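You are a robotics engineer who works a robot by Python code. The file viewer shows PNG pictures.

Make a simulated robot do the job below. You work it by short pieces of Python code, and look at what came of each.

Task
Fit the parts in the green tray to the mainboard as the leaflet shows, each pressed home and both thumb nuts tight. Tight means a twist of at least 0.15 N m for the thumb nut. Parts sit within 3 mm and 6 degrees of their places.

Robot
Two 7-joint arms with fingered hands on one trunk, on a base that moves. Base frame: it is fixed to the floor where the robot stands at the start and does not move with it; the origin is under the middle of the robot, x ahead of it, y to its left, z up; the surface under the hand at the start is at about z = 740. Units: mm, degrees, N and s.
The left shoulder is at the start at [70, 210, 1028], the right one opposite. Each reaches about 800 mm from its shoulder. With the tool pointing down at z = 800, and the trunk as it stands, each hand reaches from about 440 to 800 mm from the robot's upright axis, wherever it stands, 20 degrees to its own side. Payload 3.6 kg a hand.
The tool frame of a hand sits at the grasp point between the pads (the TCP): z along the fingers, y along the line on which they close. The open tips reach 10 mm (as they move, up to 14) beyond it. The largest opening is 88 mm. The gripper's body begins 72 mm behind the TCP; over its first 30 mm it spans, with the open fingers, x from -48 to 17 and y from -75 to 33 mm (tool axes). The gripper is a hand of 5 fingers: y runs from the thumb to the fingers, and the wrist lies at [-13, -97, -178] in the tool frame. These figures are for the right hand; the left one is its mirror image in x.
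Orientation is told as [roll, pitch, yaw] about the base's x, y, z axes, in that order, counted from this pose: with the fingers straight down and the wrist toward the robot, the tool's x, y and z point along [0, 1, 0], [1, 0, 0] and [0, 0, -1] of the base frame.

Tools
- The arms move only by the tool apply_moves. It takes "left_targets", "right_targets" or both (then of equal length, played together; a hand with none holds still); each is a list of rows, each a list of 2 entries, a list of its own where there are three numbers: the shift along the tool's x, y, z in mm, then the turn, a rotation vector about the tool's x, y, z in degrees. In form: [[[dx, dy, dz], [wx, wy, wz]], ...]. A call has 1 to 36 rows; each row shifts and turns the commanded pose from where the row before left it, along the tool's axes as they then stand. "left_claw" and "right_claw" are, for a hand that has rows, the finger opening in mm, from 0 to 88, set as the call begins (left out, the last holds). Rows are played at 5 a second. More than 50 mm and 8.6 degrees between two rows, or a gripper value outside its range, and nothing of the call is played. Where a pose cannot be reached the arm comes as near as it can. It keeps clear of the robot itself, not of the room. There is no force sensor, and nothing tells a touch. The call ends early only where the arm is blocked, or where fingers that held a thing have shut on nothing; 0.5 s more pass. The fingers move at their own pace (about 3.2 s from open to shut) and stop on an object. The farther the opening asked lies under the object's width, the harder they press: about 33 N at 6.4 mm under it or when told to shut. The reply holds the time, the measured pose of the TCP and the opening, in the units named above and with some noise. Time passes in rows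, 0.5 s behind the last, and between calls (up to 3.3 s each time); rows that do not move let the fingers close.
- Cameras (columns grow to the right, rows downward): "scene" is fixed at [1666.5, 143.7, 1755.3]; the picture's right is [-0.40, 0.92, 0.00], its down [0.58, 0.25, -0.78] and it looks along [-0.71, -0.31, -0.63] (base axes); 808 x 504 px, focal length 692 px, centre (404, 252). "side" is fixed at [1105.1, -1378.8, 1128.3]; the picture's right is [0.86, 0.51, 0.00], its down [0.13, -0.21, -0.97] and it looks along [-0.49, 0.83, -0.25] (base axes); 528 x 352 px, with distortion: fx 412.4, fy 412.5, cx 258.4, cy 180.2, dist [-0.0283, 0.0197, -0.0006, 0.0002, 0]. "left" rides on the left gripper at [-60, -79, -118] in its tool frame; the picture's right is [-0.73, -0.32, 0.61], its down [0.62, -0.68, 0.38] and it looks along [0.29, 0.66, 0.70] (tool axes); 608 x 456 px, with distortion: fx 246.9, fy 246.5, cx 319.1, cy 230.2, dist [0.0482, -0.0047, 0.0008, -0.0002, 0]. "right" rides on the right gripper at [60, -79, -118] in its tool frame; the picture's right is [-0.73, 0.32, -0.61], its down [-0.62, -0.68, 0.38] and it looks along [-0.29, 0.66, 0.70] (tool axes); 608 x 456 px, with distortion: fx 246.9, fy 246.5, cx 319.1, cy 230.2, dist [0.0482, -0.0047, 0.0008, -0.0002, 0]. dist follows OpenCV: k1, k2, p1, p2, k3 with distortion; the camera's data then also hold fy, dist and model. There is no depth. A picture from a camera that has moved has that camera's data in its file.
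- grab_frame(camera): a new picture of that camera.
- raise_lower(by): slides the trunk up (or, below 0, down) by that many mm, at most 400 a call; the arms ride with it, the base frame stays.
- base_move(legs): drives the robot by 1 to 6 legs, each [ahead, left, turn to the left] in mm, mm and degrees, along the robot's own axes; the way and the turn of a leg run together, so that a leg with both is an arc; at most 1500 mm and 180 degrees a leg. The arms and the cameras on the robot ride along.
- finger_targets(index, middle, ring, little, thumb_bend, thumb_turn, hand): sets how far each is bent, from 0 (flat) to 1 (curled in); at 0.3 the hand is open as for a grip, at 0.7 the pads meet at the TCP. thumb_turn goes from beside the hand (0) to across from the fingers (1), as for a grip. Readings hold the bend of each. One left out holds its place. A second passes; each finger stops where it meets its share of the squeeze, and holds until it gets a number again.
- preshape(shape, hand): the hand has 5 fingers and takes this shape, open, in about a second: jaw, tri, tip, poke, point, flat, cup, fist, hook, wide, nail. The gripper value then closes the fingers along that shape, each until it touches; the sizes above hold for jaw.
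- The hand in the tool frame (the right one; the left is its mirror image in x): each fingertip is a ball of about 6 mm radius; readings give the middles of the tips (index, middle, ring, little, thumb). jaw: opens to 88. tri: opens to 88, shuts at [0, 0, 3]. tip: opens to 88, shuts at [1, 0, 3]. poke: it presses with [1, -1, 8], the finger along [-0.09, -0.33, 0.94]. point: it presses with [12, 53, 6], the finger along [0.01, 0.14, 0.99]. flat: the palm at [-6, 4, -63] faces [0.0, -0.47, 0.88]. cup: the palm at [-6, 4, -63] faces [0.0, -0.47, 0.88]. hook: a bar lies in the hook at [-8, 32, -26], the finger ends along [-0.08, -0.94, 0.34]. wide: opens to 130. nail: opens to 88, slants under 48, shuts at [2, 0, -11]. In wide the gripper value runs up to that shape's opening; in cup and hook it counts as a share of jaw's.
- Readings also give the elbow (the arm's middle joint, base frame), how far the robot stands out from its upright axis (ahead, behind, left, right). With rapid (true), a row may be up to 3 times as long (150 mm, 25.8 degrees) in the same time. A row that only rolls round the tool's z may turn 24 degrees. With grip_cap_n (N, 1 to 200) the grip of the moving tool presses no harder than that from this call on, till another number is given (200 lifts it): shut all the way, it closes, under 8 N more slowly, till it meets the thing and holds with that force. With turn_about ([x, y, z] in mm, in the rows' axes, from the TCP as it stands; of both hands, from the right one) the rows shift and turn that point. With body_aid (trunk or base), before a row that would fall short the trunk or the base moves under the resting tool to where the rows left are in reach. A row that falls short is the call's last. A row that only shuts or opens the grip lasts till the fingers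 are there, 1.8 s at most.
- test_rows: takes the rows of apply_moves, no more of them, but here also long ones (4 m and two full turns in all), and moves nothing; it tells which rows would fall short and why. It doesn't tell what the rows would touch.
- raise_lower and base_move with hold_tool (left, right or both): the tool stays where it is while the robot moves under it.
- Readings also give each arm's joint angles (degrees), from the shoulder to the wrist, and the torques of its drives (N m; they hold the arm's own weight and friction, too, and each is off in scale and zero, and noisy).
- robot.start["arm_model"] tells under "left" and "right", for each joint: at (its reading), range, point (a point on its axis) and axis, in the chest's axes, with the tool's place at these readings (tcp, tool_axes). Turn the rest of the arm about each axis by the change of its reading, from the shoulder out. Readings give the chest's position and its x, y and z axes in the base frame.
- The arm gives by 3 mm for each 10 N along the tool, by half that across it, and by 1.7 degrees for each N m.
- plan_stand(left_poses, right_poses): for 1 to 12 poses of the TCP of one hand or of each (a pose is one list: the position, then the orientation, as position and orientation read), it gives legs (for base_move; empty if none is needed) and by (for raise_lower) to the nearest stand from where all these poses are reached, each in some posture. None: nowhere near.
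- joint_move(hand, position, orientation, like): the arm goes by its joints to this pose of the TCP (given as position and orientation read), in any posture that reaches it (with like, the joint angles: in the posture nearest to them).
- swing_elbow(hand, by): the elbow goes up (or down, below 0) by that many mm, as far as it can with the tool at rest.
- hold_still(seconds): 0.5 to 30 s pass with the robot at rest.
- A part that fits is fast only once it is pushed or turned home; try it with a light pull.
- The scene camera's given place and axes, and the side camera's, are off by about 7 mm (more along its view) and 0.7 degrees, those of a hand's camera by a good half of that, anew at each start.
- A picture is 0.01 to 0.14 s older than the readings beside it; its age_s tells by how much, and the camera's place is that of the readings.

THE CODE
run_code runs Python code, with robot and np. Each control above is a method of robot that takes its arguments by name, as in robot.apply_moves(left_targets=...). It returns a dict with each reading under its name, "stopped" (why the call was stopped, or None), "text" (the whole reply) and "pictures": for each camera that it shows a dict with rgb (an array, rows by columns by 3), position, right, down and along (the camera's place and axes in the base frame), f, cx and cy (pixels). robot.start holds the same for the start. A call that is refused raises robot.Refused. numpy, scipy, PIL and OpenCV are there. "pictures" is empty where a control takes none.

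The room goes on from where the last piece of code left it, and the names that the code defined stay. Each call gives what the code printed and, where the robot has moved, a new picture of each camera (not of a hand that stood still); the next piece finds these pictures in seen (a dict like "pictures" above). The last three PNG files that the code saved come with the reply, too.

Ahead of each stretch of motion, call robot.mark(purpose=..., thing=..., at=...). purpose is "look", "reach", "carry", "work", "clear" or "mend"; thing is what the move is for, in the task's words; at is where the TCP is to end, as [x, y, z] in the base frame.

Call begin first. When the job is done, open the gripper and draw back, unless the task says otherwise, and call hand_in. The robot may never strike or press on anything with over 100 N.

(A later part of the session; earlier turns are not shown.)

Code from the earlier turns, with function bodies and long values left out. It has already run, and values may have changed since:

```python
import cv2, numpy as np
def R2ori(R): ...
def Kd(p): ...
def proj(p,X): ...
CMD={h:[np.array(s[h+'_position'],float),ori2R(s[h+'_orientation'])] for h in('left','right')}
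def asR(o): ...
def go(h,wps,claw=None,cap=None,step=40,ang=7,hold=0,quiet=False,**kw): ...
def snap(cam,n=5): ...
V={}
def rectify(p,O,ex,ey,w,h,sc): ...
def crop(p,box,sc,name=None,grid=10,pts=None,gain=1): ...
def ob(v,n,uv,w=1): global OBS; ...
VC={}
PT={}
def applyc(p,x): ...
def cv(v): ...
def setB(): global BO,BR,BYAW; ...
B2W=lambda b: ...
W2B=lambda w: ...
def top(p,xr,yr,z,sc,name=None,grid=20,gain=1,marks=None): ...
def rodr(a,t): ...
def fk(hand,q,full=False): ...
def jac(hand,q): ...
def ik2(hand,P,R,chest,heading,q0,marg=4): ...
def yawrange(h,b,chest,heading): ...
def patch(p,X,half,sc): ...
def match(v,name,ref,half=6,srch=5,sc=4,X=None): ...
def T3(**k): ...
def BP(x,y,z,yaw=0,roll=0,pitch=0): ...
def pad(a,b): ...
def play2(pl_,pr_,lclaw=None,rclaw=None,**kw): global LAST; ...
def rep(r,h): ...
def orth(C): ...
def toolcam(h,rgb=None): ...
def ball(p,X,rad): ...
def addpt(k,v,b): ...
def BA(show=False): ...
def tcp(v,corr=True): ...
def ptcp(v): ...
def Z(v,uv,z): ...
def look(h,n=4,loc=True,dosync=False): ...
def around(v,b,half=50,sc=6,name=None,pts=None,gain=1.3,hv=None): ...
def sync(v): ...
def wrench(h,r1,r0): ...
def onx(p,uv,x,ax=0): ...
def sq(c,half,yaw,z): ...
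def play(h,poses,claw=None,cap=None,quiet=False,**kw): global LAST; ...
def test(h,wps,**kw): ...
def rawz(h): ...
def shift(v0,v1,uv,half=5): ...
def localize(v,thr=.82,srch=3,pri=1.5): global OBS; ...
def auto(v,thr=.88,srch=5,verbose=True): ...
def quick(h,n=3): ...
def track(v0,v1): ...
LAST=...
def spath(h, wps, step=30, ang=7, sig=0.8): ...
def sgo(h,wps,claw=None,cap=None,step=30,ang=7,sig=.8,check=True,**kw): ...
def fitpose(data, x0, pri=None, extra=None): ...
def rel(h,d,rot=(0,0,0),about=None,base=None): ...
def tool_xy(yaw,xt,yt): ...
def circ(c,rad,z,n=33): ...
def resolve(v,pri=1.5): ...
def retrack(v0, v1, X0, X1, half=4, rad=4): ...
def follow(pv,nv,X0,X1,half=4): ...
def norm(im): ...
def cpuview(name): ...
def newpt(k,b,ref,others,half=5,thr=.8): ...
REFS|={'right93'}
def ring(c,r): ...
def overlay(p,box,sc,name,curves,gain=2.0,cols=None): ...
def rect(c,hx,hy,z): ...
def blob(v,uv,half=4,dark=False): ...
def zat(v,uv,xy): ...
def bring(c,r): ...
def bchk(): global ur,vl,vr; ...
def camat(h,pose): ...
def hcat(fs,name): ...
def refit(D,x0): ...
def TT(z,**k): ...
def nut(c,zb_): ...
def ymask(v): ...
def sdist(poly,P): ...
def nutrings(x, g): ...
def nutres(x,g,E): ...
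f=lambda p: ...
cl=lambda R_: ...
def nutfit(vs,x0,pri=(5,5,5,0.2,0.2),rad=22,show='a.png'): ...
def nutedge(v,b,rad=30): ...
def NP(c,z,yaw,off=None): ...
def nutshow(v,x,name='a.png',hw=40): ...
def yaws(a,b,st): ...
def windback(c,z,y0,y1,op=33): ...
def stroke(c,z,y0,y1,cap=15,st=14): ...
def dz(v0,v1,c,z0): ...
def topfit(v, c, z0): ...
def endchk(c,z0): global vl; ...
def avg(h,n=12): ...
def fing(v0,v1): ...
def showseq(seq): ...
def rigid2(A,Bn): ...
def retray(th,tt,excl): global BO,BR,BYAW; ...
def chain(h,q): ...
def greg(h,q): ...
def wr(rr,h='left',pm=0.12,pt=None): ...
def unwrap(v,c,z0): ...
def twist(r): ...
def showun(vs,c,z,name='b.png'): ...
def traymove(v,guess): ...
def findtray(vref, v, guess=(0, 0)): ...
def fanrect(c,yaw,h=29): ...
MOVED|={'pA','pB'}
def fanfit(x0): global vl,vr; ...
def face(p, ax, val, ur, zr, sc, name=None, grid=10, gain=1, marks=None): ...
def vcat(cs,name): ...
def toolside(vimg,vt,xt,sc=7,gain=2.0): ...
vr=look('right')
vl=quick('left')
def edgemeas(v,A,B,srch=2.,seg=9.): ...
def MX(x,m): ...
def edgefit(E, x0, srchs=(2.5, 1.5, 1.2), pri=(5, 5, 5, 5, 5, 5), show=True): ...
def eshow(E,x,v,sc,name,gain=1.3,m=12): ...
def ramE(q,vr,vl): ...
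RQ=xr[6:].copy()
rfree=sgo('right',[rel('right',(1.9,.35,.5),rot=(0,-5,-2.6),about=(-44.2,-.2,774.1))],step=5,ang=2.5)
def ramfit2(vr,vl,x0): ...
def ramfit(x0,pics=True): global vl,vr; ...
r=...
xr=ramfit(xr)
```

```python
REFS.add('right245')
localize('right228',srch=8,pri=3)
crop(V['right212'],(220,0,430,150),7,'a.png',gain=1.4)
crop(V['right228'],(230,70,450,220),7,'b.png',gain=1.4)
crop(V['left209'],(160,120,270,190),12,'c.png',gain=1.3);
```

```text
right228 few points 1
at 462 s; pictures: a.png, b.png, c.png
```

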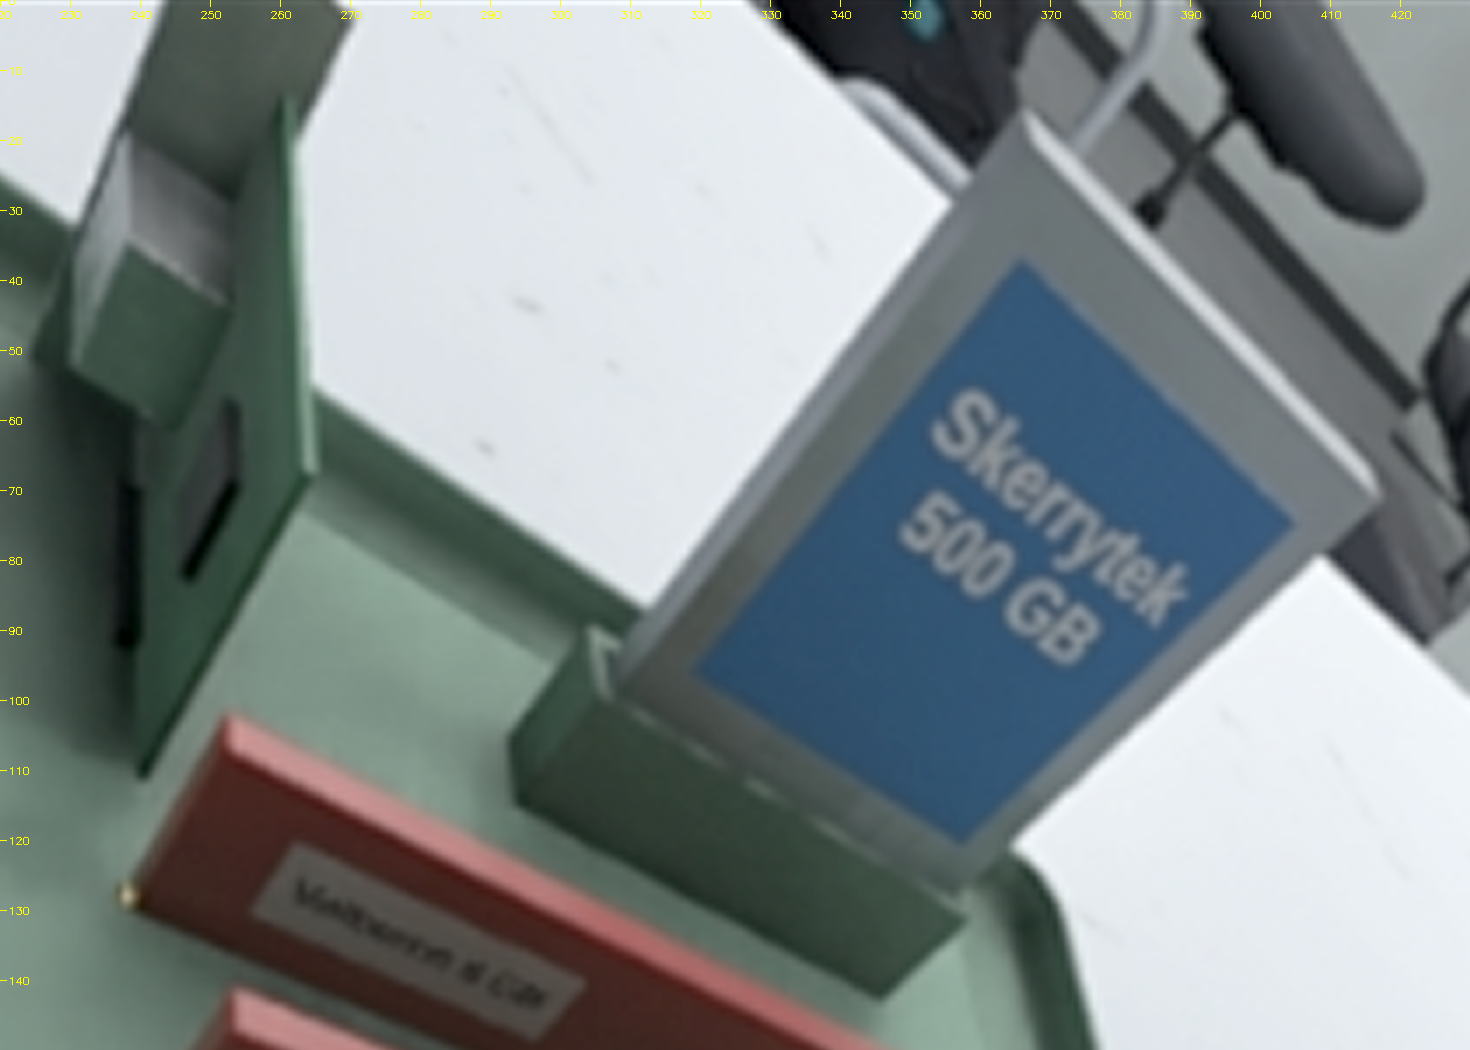

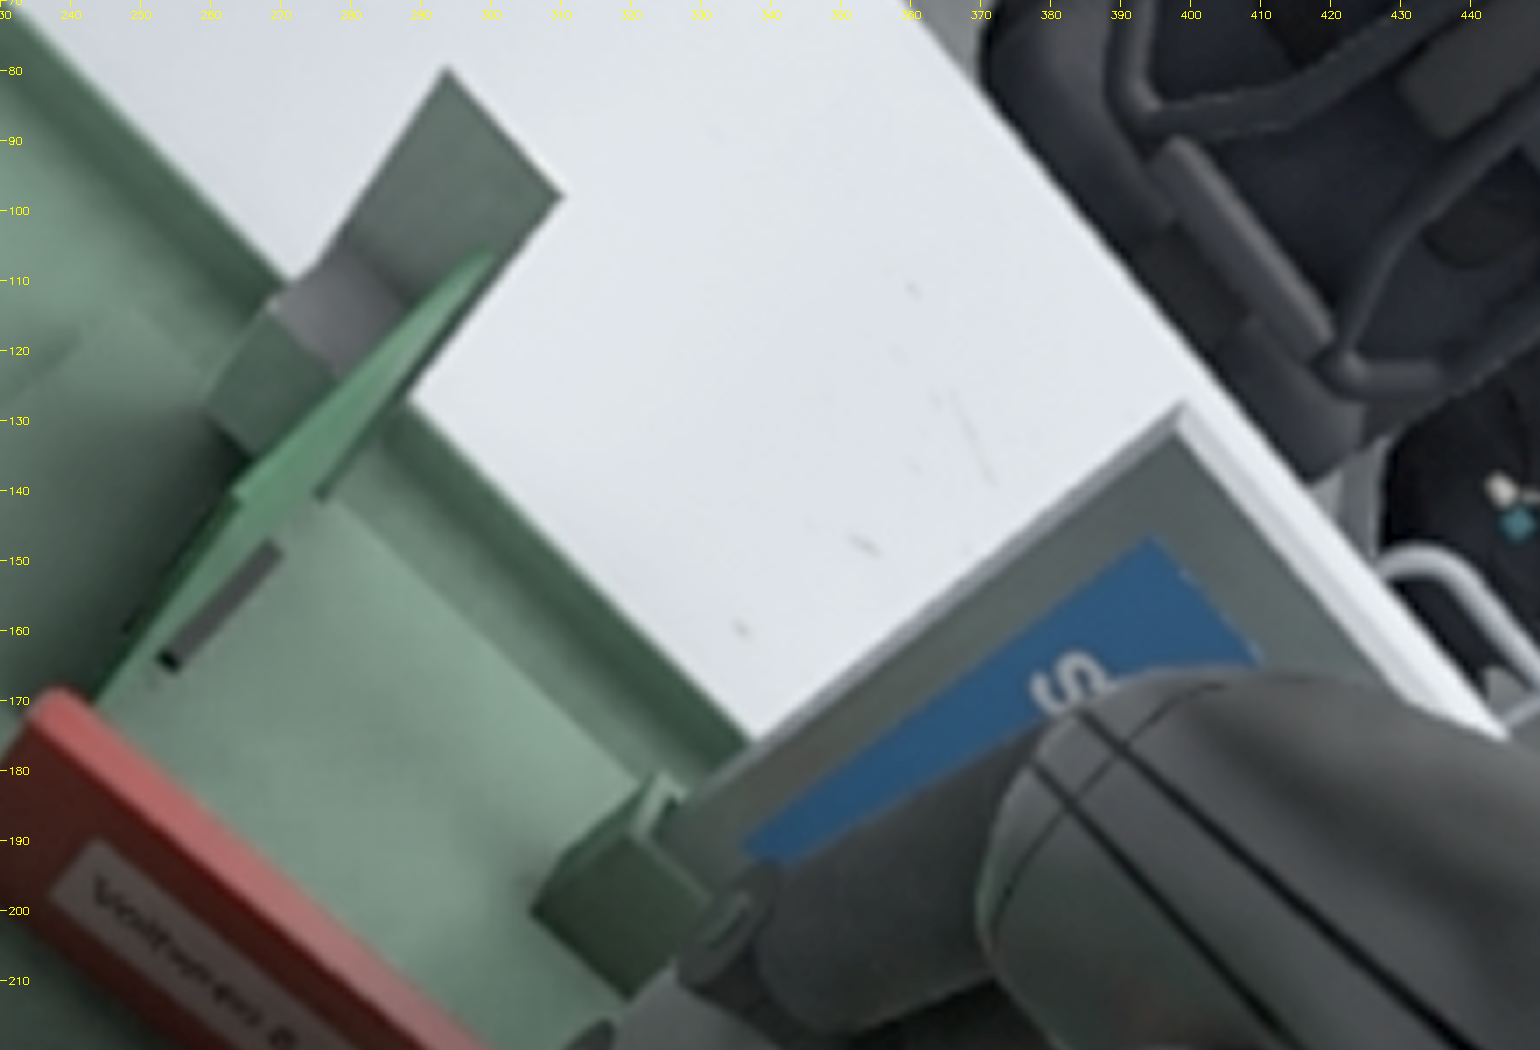

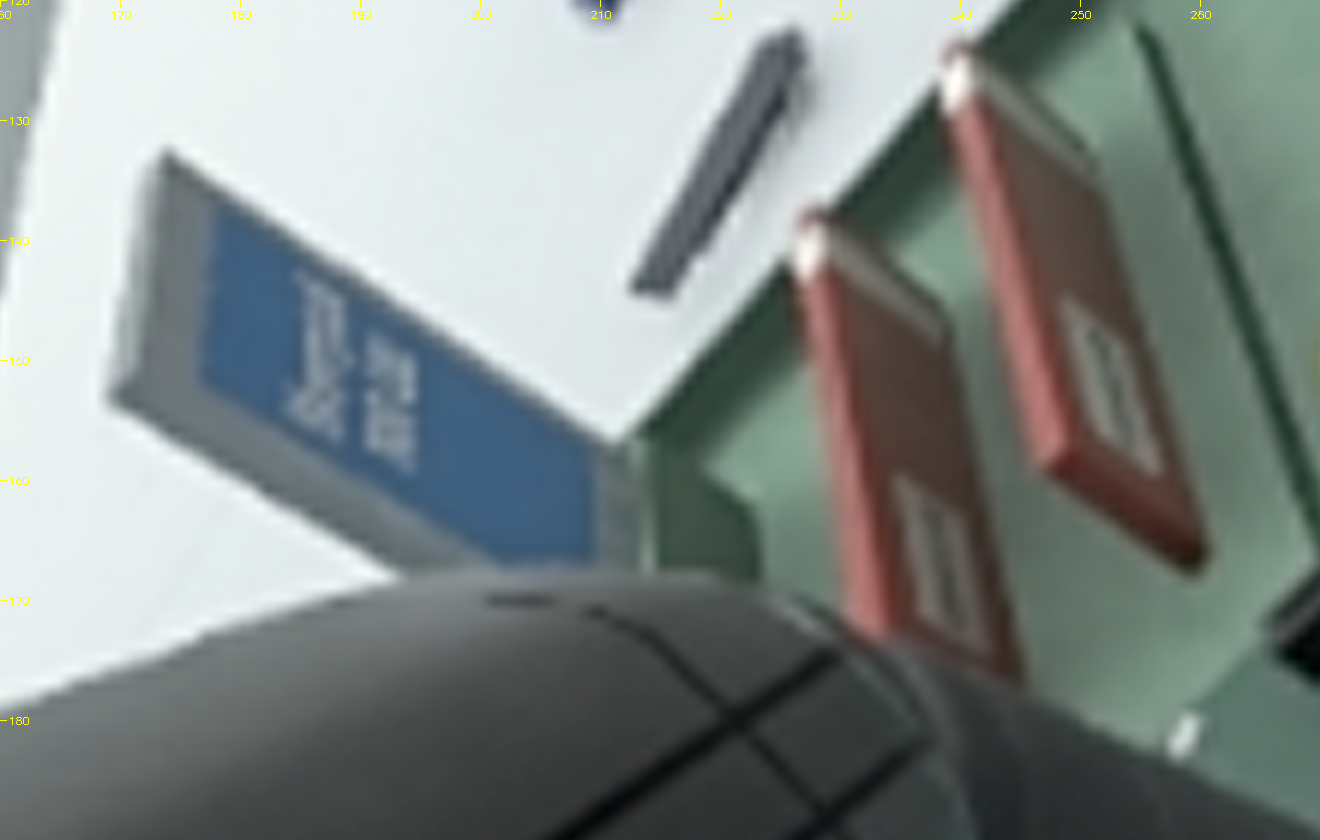

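```python
v='right228';VC[v]=np.zeros(6)
man={'r1TL':((81.1,-161.8,771.6),proj(cv(v),B2W([81.1,-159,774]))),'r1BR':((81.1,-202,759.3),proj(cv(v),B2W([81.1,-199,761.3]))),'r2TL':((118.9,-161.7,771.8),(244.3,189.7)),'r2BL':((118.9,-161.7,759.4),(236.9,197.6))}
for k,(b,uv) in man.items(): PT[k]=B2W(np.array(b));ob(v,k,np.array(uv));MOVED.add(k)
ob(v,'scFR',blob(v,(105,153),9));resolve(v);ptcp(v)
A=lambda x,y:(220+x/7,y/7);Bb=lambda x,y:(230+x/7,70+y/7);C=lambda x,y:(160+x/12,120+y/12)
for k,d in {'dr tln':dict(right212=A(1030,133),right228=Bb(1175,424),left209=C(125,397)),'dr tlf':dict(right212=A(1026,108),right228=Bb(1183,400)),'dr trn':dict(right212=A(1380,495),left209=C(168,147)),
 'lab TL':dict(right212=A(1022,258),right228=Bb(1152,534),left209=C(201,378)),'lab BL':dict(right212=A(692,671),right228=Bb(740,848)),'lab TR':dict(right212=A(1297,523),left209=C(217,205)),'lab BR':dict(right212=A(964,846),left209=C(598,455)),
 'rack tln':dict(right212=A(603,700),right228=Bb(632,835)),'rack bln':dict(right212=A(518,803),right228=Bb(528,911)),
 'net tn':dict(right212=A(310,472),right228=Bb(239,499)),'net tf':dict(right212=A(287,93),right228=Bb(487,247)),'jack tnl':dict(right212=A(132,240),right228=Bb(268,308)),'jack bnl':dict(right212=A(72,368),right228=Bb(203,408))}.items(): print(k,T3(**d))
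```

```text
[[0.3, 0.3], [0.2, -0.2], [-0.5, -0.1], [-0.2, 0.6], [0.0, -0.2]]
right228 raw [  84.36 -217.33  793.12] [-0.09 -0.23 -0.15] minus cmd [ 125.04 -220.77   -4.3 ]
right228 vis [  83.57 -219.95  792.34] [-0.13 -0.2  -0.12] minus cmd [ 124.25 -223.39   -5.08]
right228 raw [  84.36 -217.33  793.12] [-0.09 -0.23 -0.15] minus cmd [ 125.04 -220.77   -4.3 ]
right228 vis [  83.57 -219.95  792.34] [-0.13 -0.2  -0.12] minus cmd [ 124.25 -223.39   -5.08]
dr tln (array([ 180.28, -212.89,  850.4 ]), np.float64(0.8))
dr tlf (array([ 181.3 , -211.62,  851.98]), np.float64(0.1))
dr trn (array([ 174.11, -279.69,  851.85]), np.float64(0.6))
lab TL (array([ 174.57, -218.45,  843.71]), np.float64(0.5))
lab BL (array([ 176.13, -219.34,  781.42]), np.float64(0.4))
lab TR (array([ 175.46, -274.52,  843.31]), np.float64(0.3))
lab BR (array([ 176.59, -275.97,  780.19]), np.float64(0.7))
rack tln (array([ 171.98, -208.66,  773.9 ]), np.float64(0.3))
rack bln (array([ 170.84, -207.46,  753.71]), np.float64(0.0))
net tn (array([ 141.35, -151.81,  796.43]), np.float64(0.3))
net tf (array([ 205.55, -151.32,  796.71]), np.float64(0.3))
jack tnl (array([ 185.33, -138.33,  783.11]), np.float64(0.1))
jack bnl (array([ 187.46, -138.08,  764.9 ]), np.float64(0.3))
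at 462 s; pictures: none, as the robot has not moved
```

```python
robot.mark(purpose='clear',thing='memory module',at=B2W(np.array([-40,0,822])).tolist())
p0=rel('right',(-.6,0,-1.8))
play('right',[p0,p0,p0,rel('right',(-.8,0,2)),rel('right',(-.8,0,10)),rel('right',(-.5,-2,19)),rel('right',(1,-8,27))],claw=14,quiet=True)
robot.mark(purpose='reach',thing='second memory module',at=B2W(np.array([123.2,-216.1,775.5])).tolist())
sgo('right',[BP(-10,-70,834,-2,0,-3),BP(122.5,-214.3,818,0),BP(122.5,-214.3,795,0)],claw=20,step=32,quiet=True)
sgo('right',[BP(122.5,-214.3,776,0)],step=12)
g0=quick('right');VC[g0]=np.zeros(6)
P=W2B(tcp(g0)[0]);E=ramE(RQ,g0,None)[:8]
x=edgefit(E,list(P+[-1.6,-.6,3])+[0,0,0],srchs=(4,3,2,1.5,1.2),pri=(5,5,5,.3,1,.3));print('top-tcp',x[:3]-P)
eshow(E,x,g0,6,'a.png',m=50)
```

```text
right t 467.8 stop None B [ 122.95 -214.26  779.7 ] ori [-0.1  -0.1  -0.19] gap 19.0 | cmd [ 122.5 -214.3  776. ] [0. 0. 0.]
   q [97.3, 29.5, -124.7, 94.4, 49.6, -48.4, 88.9] tau [13.96, -0.63, 5.23, -0.2, -0.29, 0.09, 0.15] chest [122.9, 4.9, 1088.1] 
   tips [[7.3, 16.4, 3.1], [-7.5, 14.9, 3.9], [-21.0, -5.6, -46.0], [-30.5, -6.0, -52.2], [0.0, -16.4, 2.1]]
pose [ 123.65 -214.08  779.95   -0.03    0.55   -0.11] sd [0.49 0.11 0.77 0.26 0.38 0.21] n 35 rms 0.24
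  edges [(0, 8, 0.17), (1, 8, -0.34), (2, 1, 0.54), (3, 2, 0.07), (4, 7, 0.02), (5, 7, 0.03), (6, 1, 0.03), (7, 1, 0.26)]
top-tcp [-0.69 -0.36  0.6 ]
at 468 s; pictures: scene, right, side, a.png
```

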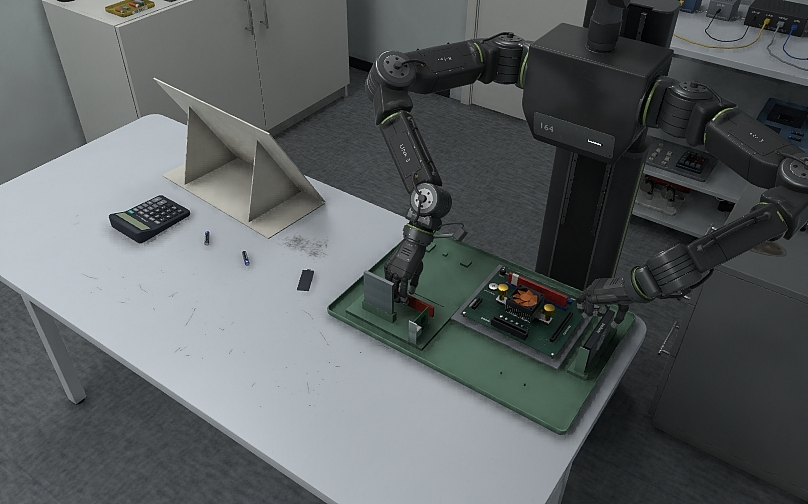

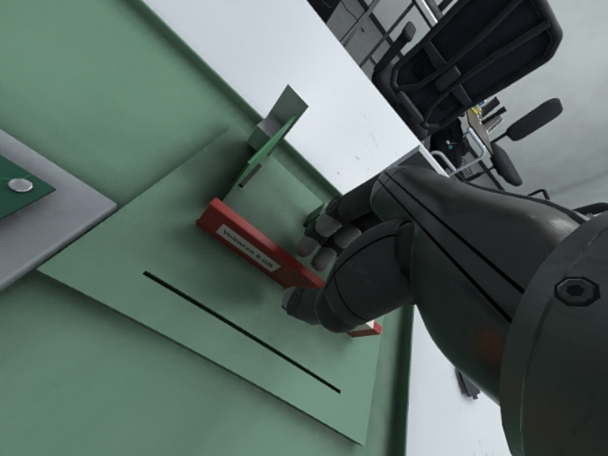

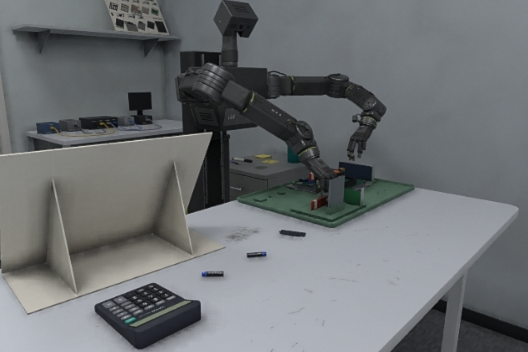

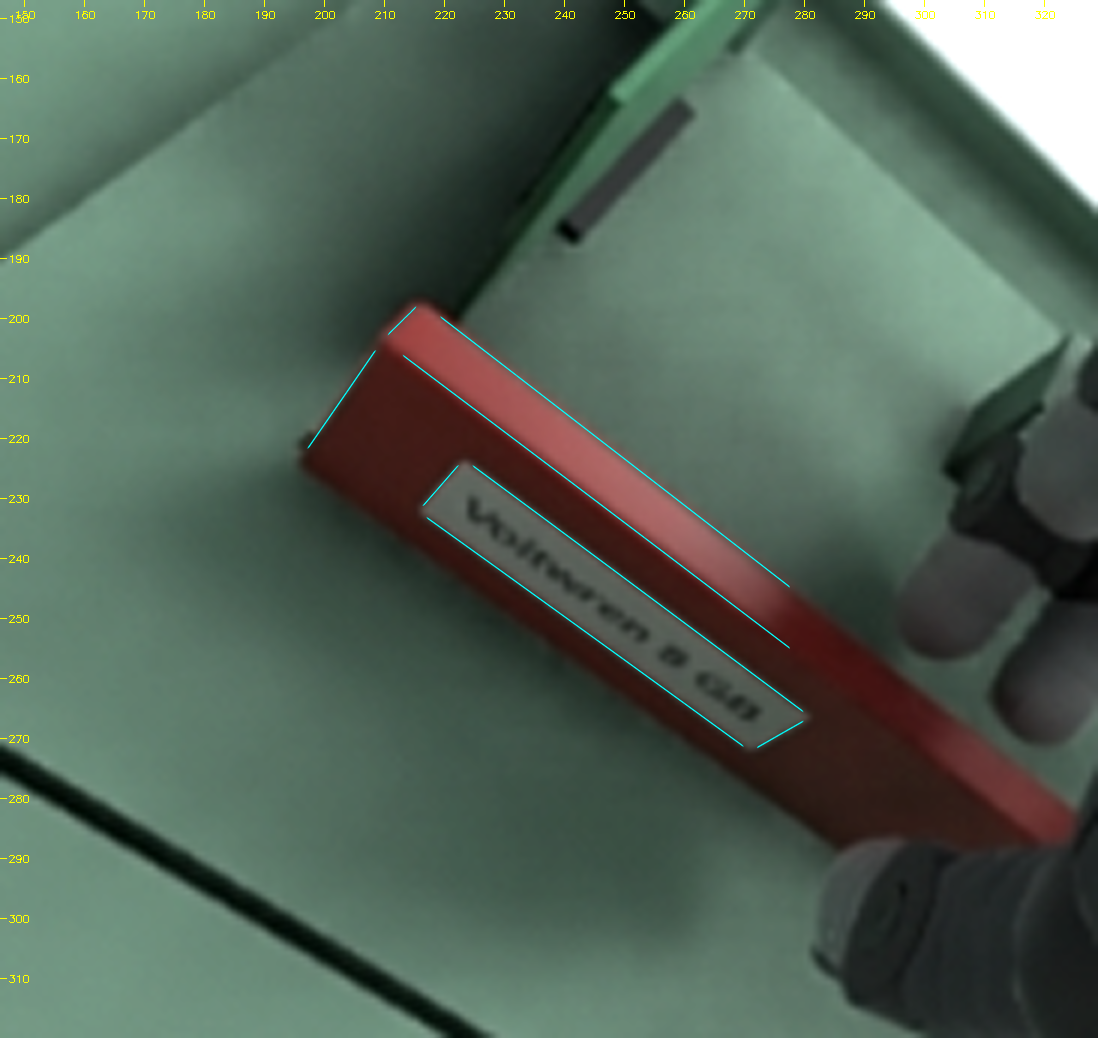

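```python
pa=rel('right',(.7,0,-2.1))
play('right',[pa]*6,claw=0,cap=26)
robot.mark(purpose='carry',thing='second memory module',at=B2W(np.array([-64.8,.8,795.5])).tolist())
sgo('right',[rel('right',(0,0,16))],step=8,quiet=True)
g2=quick('right');VC[g2]=np.zeros(6)
P=W2B(tcp(g2)[0]);E=ramE(RQ,g2,None)
xh=edgefit(E,list(P+[-2,-.5,2.7])+[0,1,1],srchs=(4,3,2,1.5,1.2));dh=xh[:3]-P;print('top-tcp',dh,R2ori(tcp(g2)[1])-[0,0,BYAW])
eshow(E,xh,g2,5,'b.png')
assert np.abs(dh-[-2,-.5,2.7]).max()<2.5 and np.abs(xh[3:]).max()<4
yw=-xh[5];rl=-xh[3];tx=-66.5-dh[0]+33*np.radians(xh[4])+.8;ty=.25-dh[1]+.5
sgo('right',[BP(108,-205,826,0),BP(-45,-70,845,yw,rl),BP(tx,ty,838,yw,rl),BP(tx,ty,807.5,yw,rl)],step=26)
rfree=LAST
xr=ramfit([-66.5+33*np.radians(xh[4]),.25,807.5+dh[2],0,xh[4],0])
```

```text
right t 469.6 stop None B [ 124.12 -214.02  775.4 ] ori [-0.1  -0.2  -0.19] gap 0.1 | cmd [ 123.2 -214.3  773.9] [0. 0. 0.]
   q [96.8, 29.4, -124.7, 94.1, 49.0, -48.3, 89.2] tau [13.64, -0.52, 5.0, 1.08, 0.03, 0.16, 0.1] chest [123.3, 4.7, 1088.1] 
   tips [[8.1, 4.4, 2.5], [-6.2, 4.9, 4.0], [-20.1, -5.9, -51.5], [-30.2, -4.9, -57.3], [0.4, -6.3, 2.1]]
pose [ 120.55 -213.68  796.16   -0.01    3.01    0.35] sd [0.27 0.12 0.41 0.39 0.36 0.26] n 44 rms 0.25
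  edges [(0, 9, 0.19), (1, 7, -0.24), (2, 1, 0.1), (3, 2, -0.27), (4, 7, -0.04), (5, 7, 0.02), (6, 1, 0.1), (7, 1, 0.11), (8, 2, -0.21), (9, 1, -0.33), (10, 2, 0.15), (11, 2, -0.07), (12, 1, -0.32), (13, 1, -0.34)]
top-tcp [-1.93 -0.15  5.12] [-0.12 -0.08 -0.08]
right t 474.5 stop None B [-61.49   3.54 808.1 ] ori [-0.2   0.   -0.19] gap 0.1 | cmd [-62.04   0.9  807.5 ] [ 0.01  0.   -0.35]
   q [98.4, -2.3, -115.9, 111.0, 53.8, -80.1, 122.8] tau [11.56, 1.14, 5.16, 0.31, -0.41, -0.29, 0.06] chest [123.4, 5.4, 1088.9] 
   tips [[8.1, 4.4, 2.5], [-6.2, 4.9, 4.0], [-20.6, -4.6, -54.5], [-31.4, -4.7, -59.2], [0.4, -6.3, 2.1]]
right265 n 14 rms 0.16 corr [ 0.09  3.35  1.66 -0.01 -0.02 -0.03]
left266 n 12 rms 0.29 corr [-0.83 -2.03  0.6  -0.02  0.    0.05]
pose [-63.38   0.37 812.47   0.07   3.89   0.31] sd [0.08 0.12 0.12 0.11 0.26 0.07] n 58 rms 0.24
tab ends [-65.97  66.4  779.63] [-65.27 -65.6  779.46] top-tcp [-1.68 -0.15  4.88] tcp [-61.7    0.52 807.59]
tcp-cmd [ 0.33 -0.38  0.09]
at 475 s; pictures: scene, right, side, b.png, a.png
```

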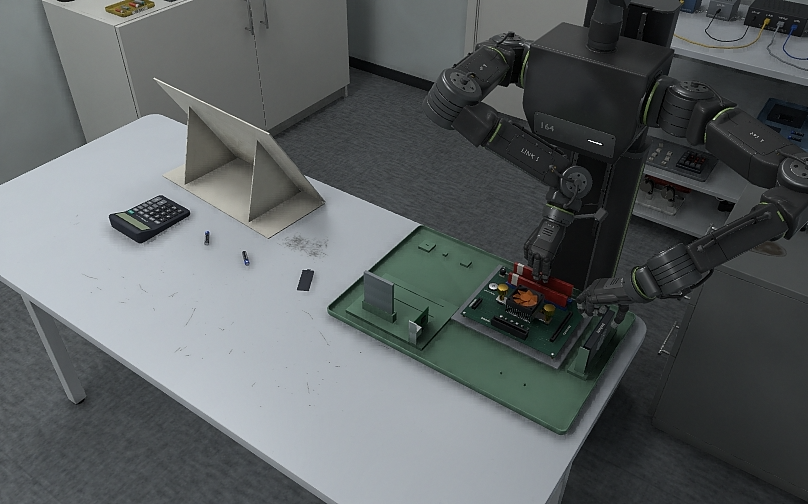

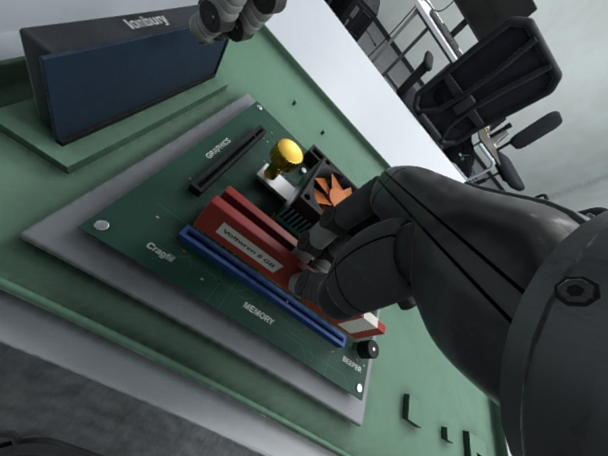

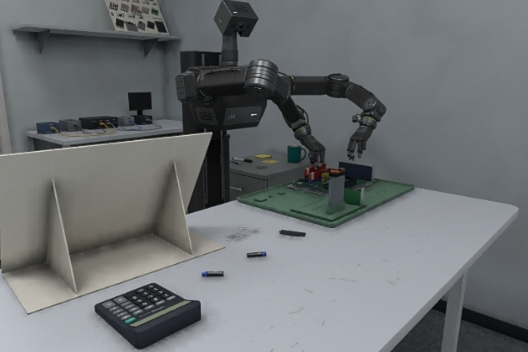

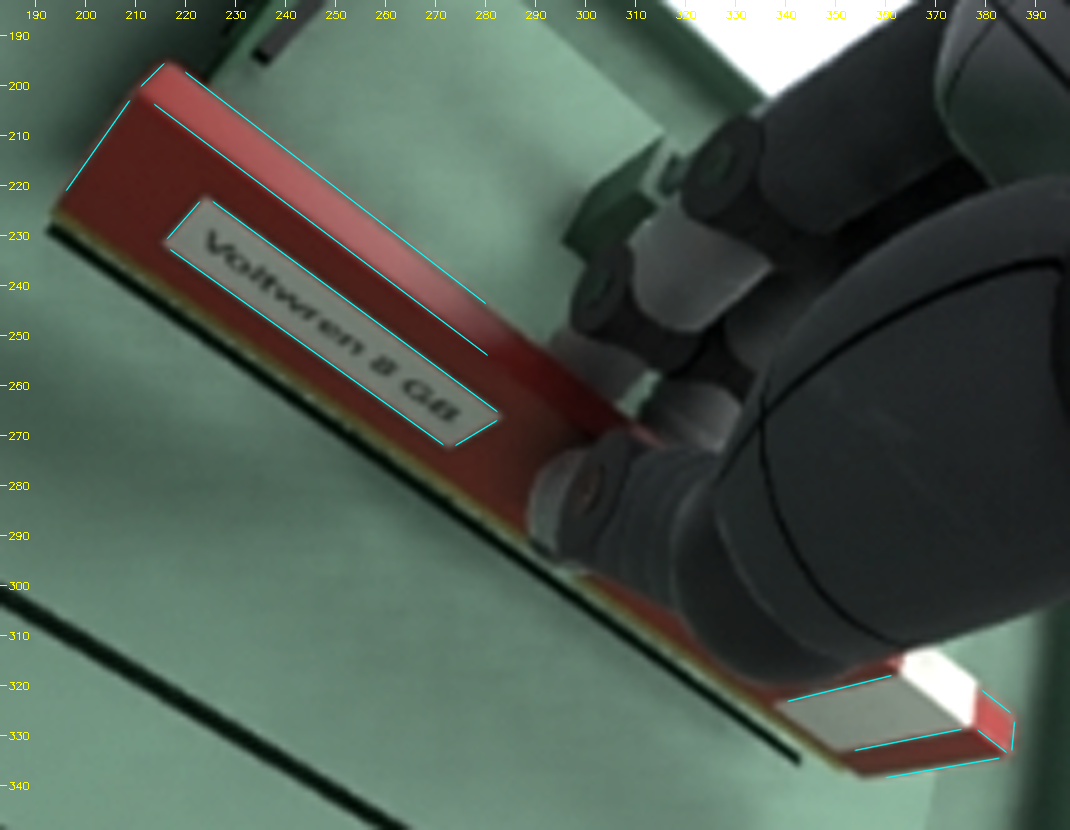

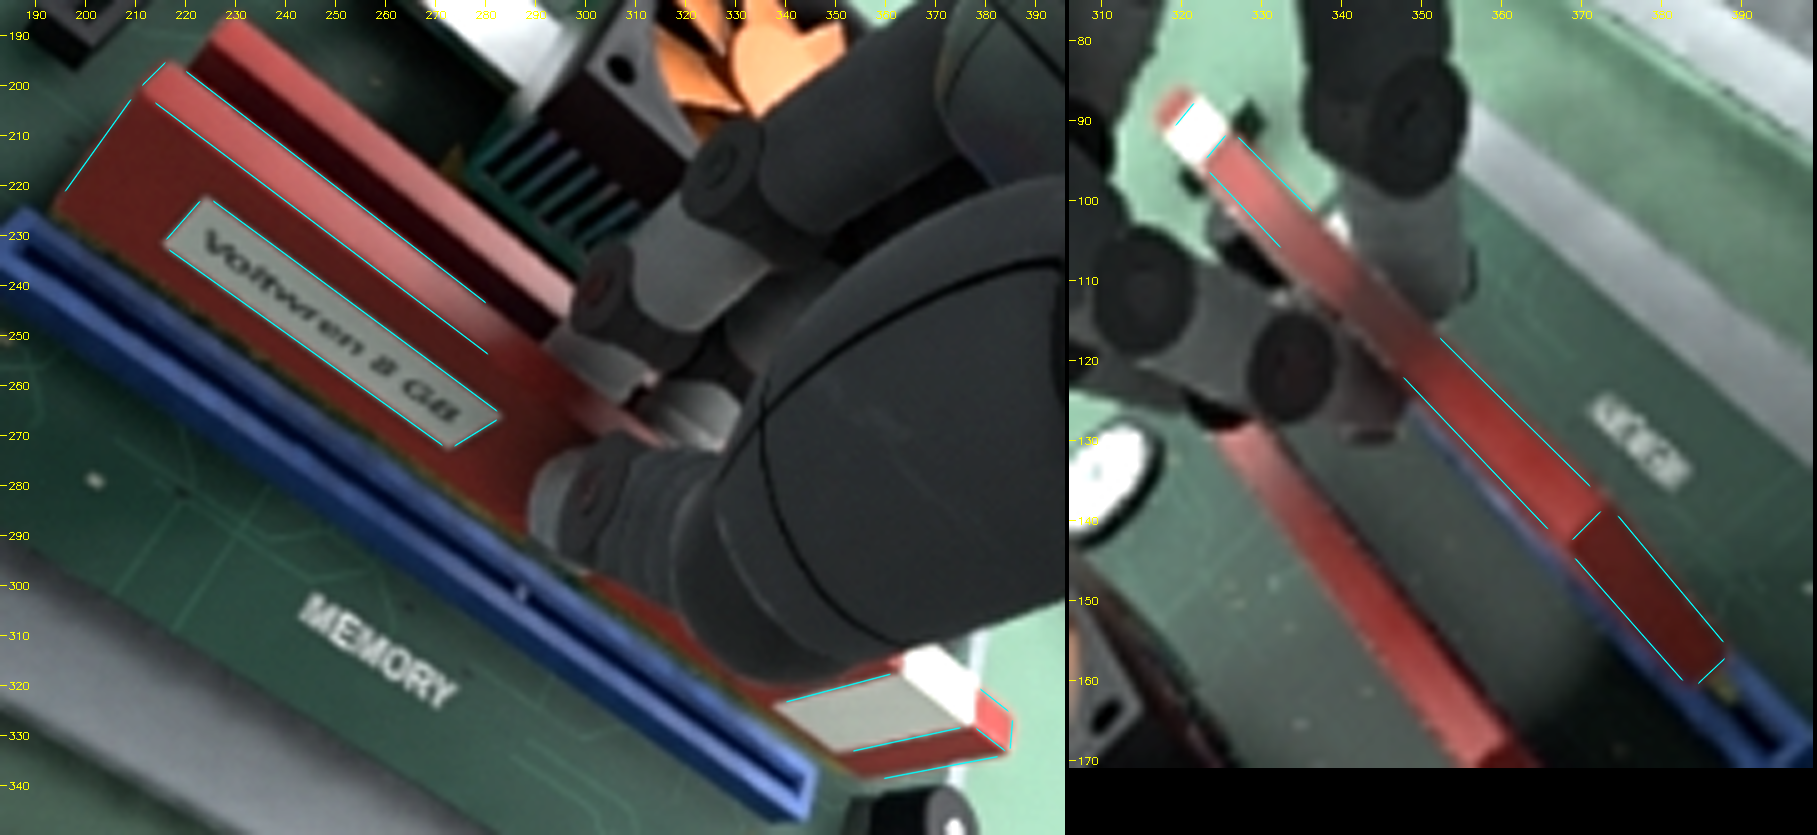

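```python
rfree=sgo('right',[rel('right',(-.9,-.1,-5.6),rot=(0,-3.3,-.3),about=(-65.6,.4,779.5))],step=4,ang=2.5)
xr=ramfit([-66.2,.25,806.8,0,.6,0])
```

```text
right t 475.6 stop None B [-64.75   2.02 802.8 ] ori [-0.1  -3.6  -0.69] gap 0.2 | cmd [-64.55   0.79 802.06] [ 0.03 -3.3  -0.65]
   q [99.9, -4.9, -118.9, 112.3, 51.5, -81.1, 128.4] tau [12.04, 0.58, 4.53, 0.77, -0.25, -0.24, 0.13] chest [123.5, 5.9, 1087.3] 
   tips [[5.8, 6.1, 2.5], [-7.5, 5.0, 3.2], [-20.6, -4.6, -54.5], [-31.4, -4.7, -59.2], [0.4, -6.3, 2.1]]
right267 n 14 rms 0.33 corr [ 0.84  2.53  1.04  0.07  0.06 -0.06]
left268 n 11 rms 0.28 corr [-0.71 -2.13  0.59 -0.05 -0.03  0.05]
pose [-66.64  -0.18 807.21  -0.31   1.22  -2.76] sd [0.1  0.12 0.12 0.12 0.3  0.09] n 56 rms 0.29
tab ends [-64.18  65.6  773.87] [-70.51 -66.25 774.58] top-tcp [-2.05 -0.32  5.11] tcp [-64.58   0.14 802.11]
tcp-cmd [-0.03 -0.65  0.05]
at 476 s; pictures: scene, right, side, a.png
```

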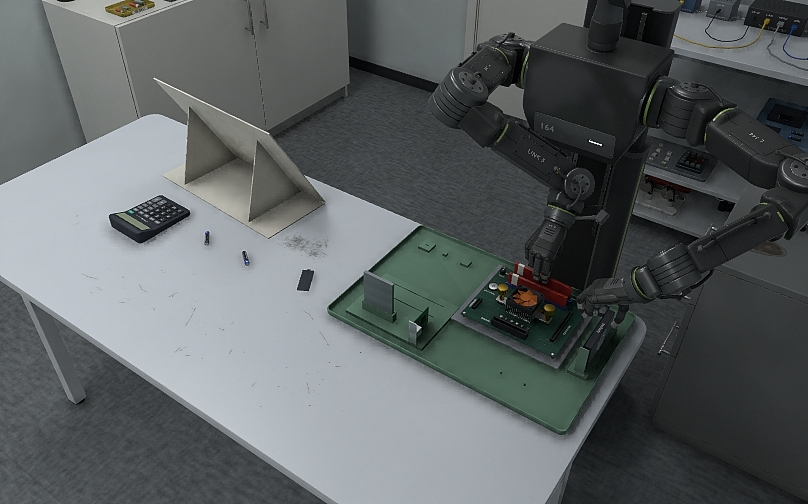

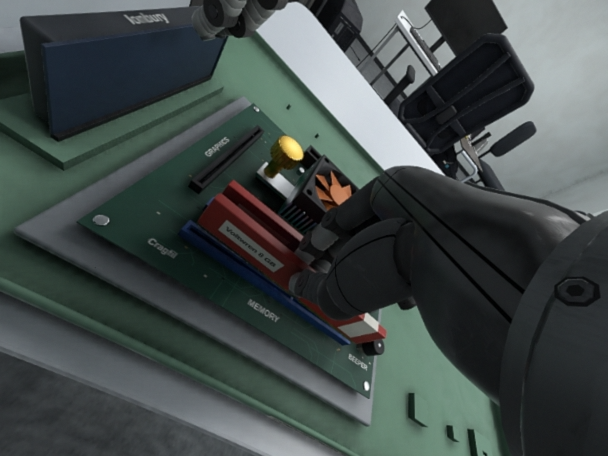

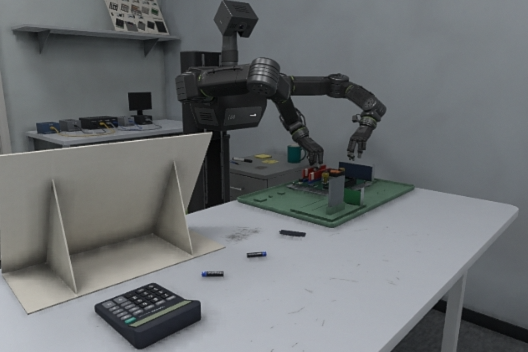

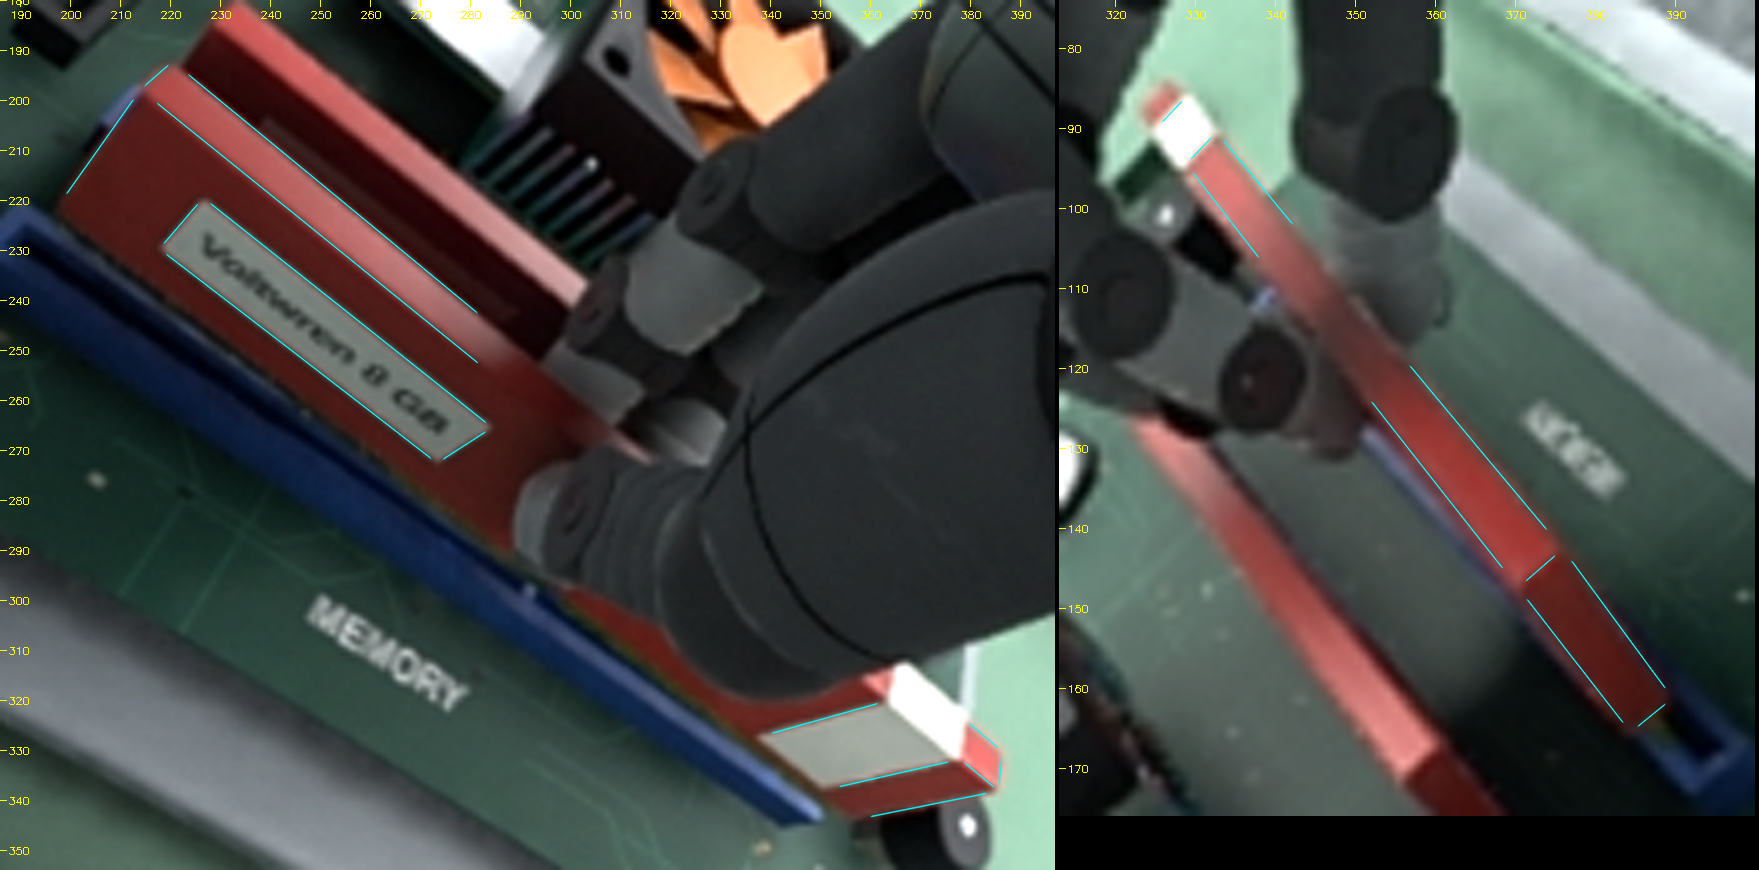

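```python
rfree=sgo('right',[rel('right',(.85,.6,-.9),rot=(.3,-.4,2.7),about=(-67.35,-.3,774.2))],step=4,ang=2.5)
xr=ramfit([-66.1,.25,806.3,0,.8,0])
```

```text
right t 476.5 stop None B [-63.56   2.69 800.7 ] ori [ 0.1  -4.1   1.91] gap 0.2 | cmd [-63.94   1.36 801.18] [ 0.33 -3.7   2.03]
   q [98.2, -3.5, -118.4, 112.9, 48.4, -81.1, 126.0] tau [11.19, 1.05, 4.64, 0.89, -0.37, -0.19, 0.06] chest [121.4, 5.8, 1089.9] 
   tips [[5.8, 6.1, 2.5], [-7.5, 5.0, 3.2], [-20.6, -4.6, -54.5], [-31.4, -4.7, -59.2], [0.4, -6.3, 2.1]]
right269 n 14 rms 0.15 corr [0.13 2.76 1.98 0.   0.04 0.06]
left270 n 10 rms 0.26 corr [-1.04 -2.11  0.8  -0.03  0.04  0.06]
pose [-66.09   0.34 805.53  -0.24   0.91  -0.16] sd [0.08 0.12 0.11 0.12 0.27 0.09] n 59 rms 0.26
tab ends [-66.44  66.2  772.26] [-66.8  -65.8  772.81] top-tcp [-1.89 -0.49  4.91] tcp [-64.21   0.83 800.62]
tcp-cmd [-0.27 -0.54 -0.56]
at 476 s; pictures: scene, side, a.png
```

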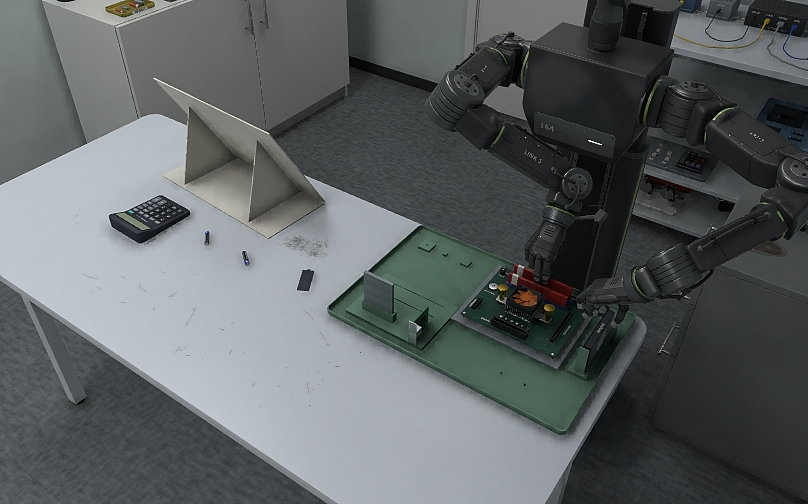

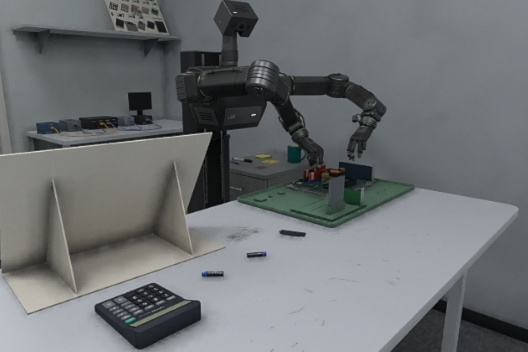

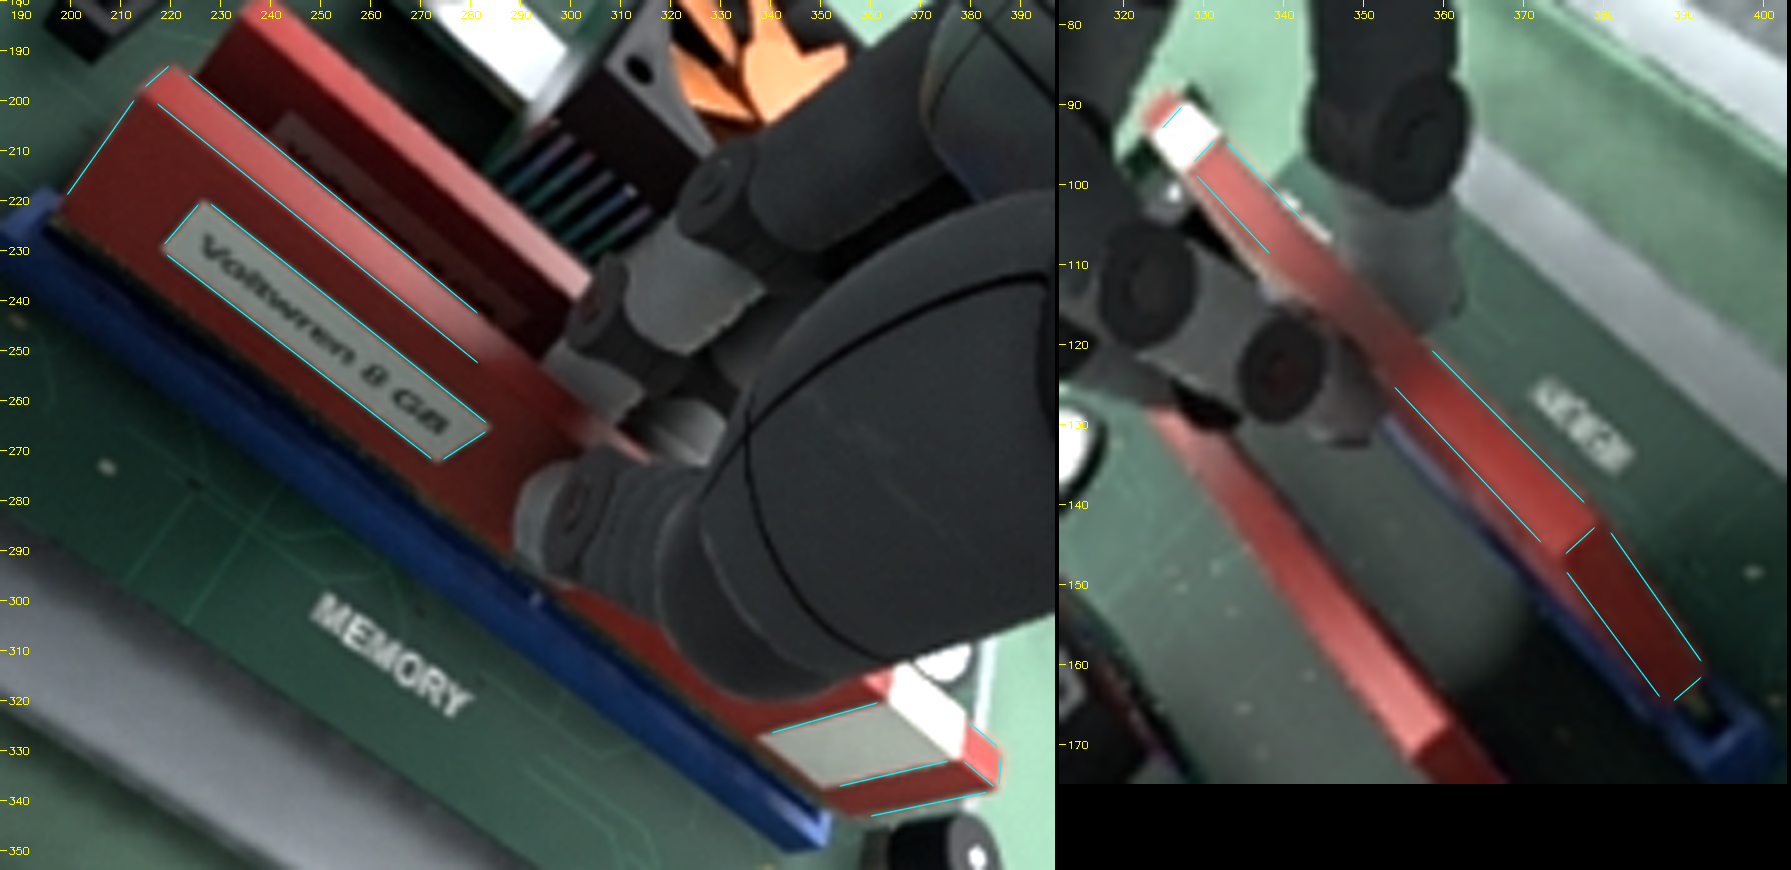

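```python
robot.mark(purpose='work',thing='second memory module',at=B2W(np.array([-64.5,.8,792])).tolist())
r=play('right',[rel('right',(0,0,-z),rot=(.2,0,.1)) for z in (1,2.2,3.8,5.8,8)])
wrench('right',r,rfree)
xr=ramfit([-66.2,.25,803,0,.8,0])
```

```text
right t 477.7 stop None B [-64.53   3.4  798.8 ] ori [ 0.1  -4.3   1.91] gap 0.2 | cmd [-63.94   1.36 793.18] [ 0.53 -3.7   2.12]
   q [97.7, -3.7, -118.8, 112.5, 47.7, -80.9, 126.0] tau [6.84, 0.71, 1.37, 0.62, 0.73, 0.55, 0.03] chest [120.1, 4.1, 1090.4] 
   tips [[6.5, 4.6, 3.5], [-7.5, 5.0, 3.2], [-20.6, -4.6, -54.5], [-31.4, -4.7, -59.2], [0.4, -6.3, 2.1]]
wrench on tool (tool axes) [ -2.83  -1.28 -13.74  -0.24   0.39  -0.27] | vertical only: F -12.6 at x,y -8.1 8.8
right271 n 14 rms 0.3 corr [ 1.25  2.05  0.06 -0.07  0.08 -0.  ]
left272 n 11 rms 0.23 corr [-0.85 -3.51  1.05 -0.08  0.02 -0.01]
pose [-65.92   0.82 803.57  -0.57   1.12  -0.03] sd [0.08 0.09 0.11 0.11 0.28 0.08] n 58 rms 0.22
tab ends [-66.54  66.49 769.92] [-66.59 -65.5  771.23] top-tcp [-2.02 -0.39  5.65] tcp [-63.9    1.21 797.92]
tcp-cmd [ 0.04 -0.15  4.74]
at 478 s; pictures: scene, side, a.png
```

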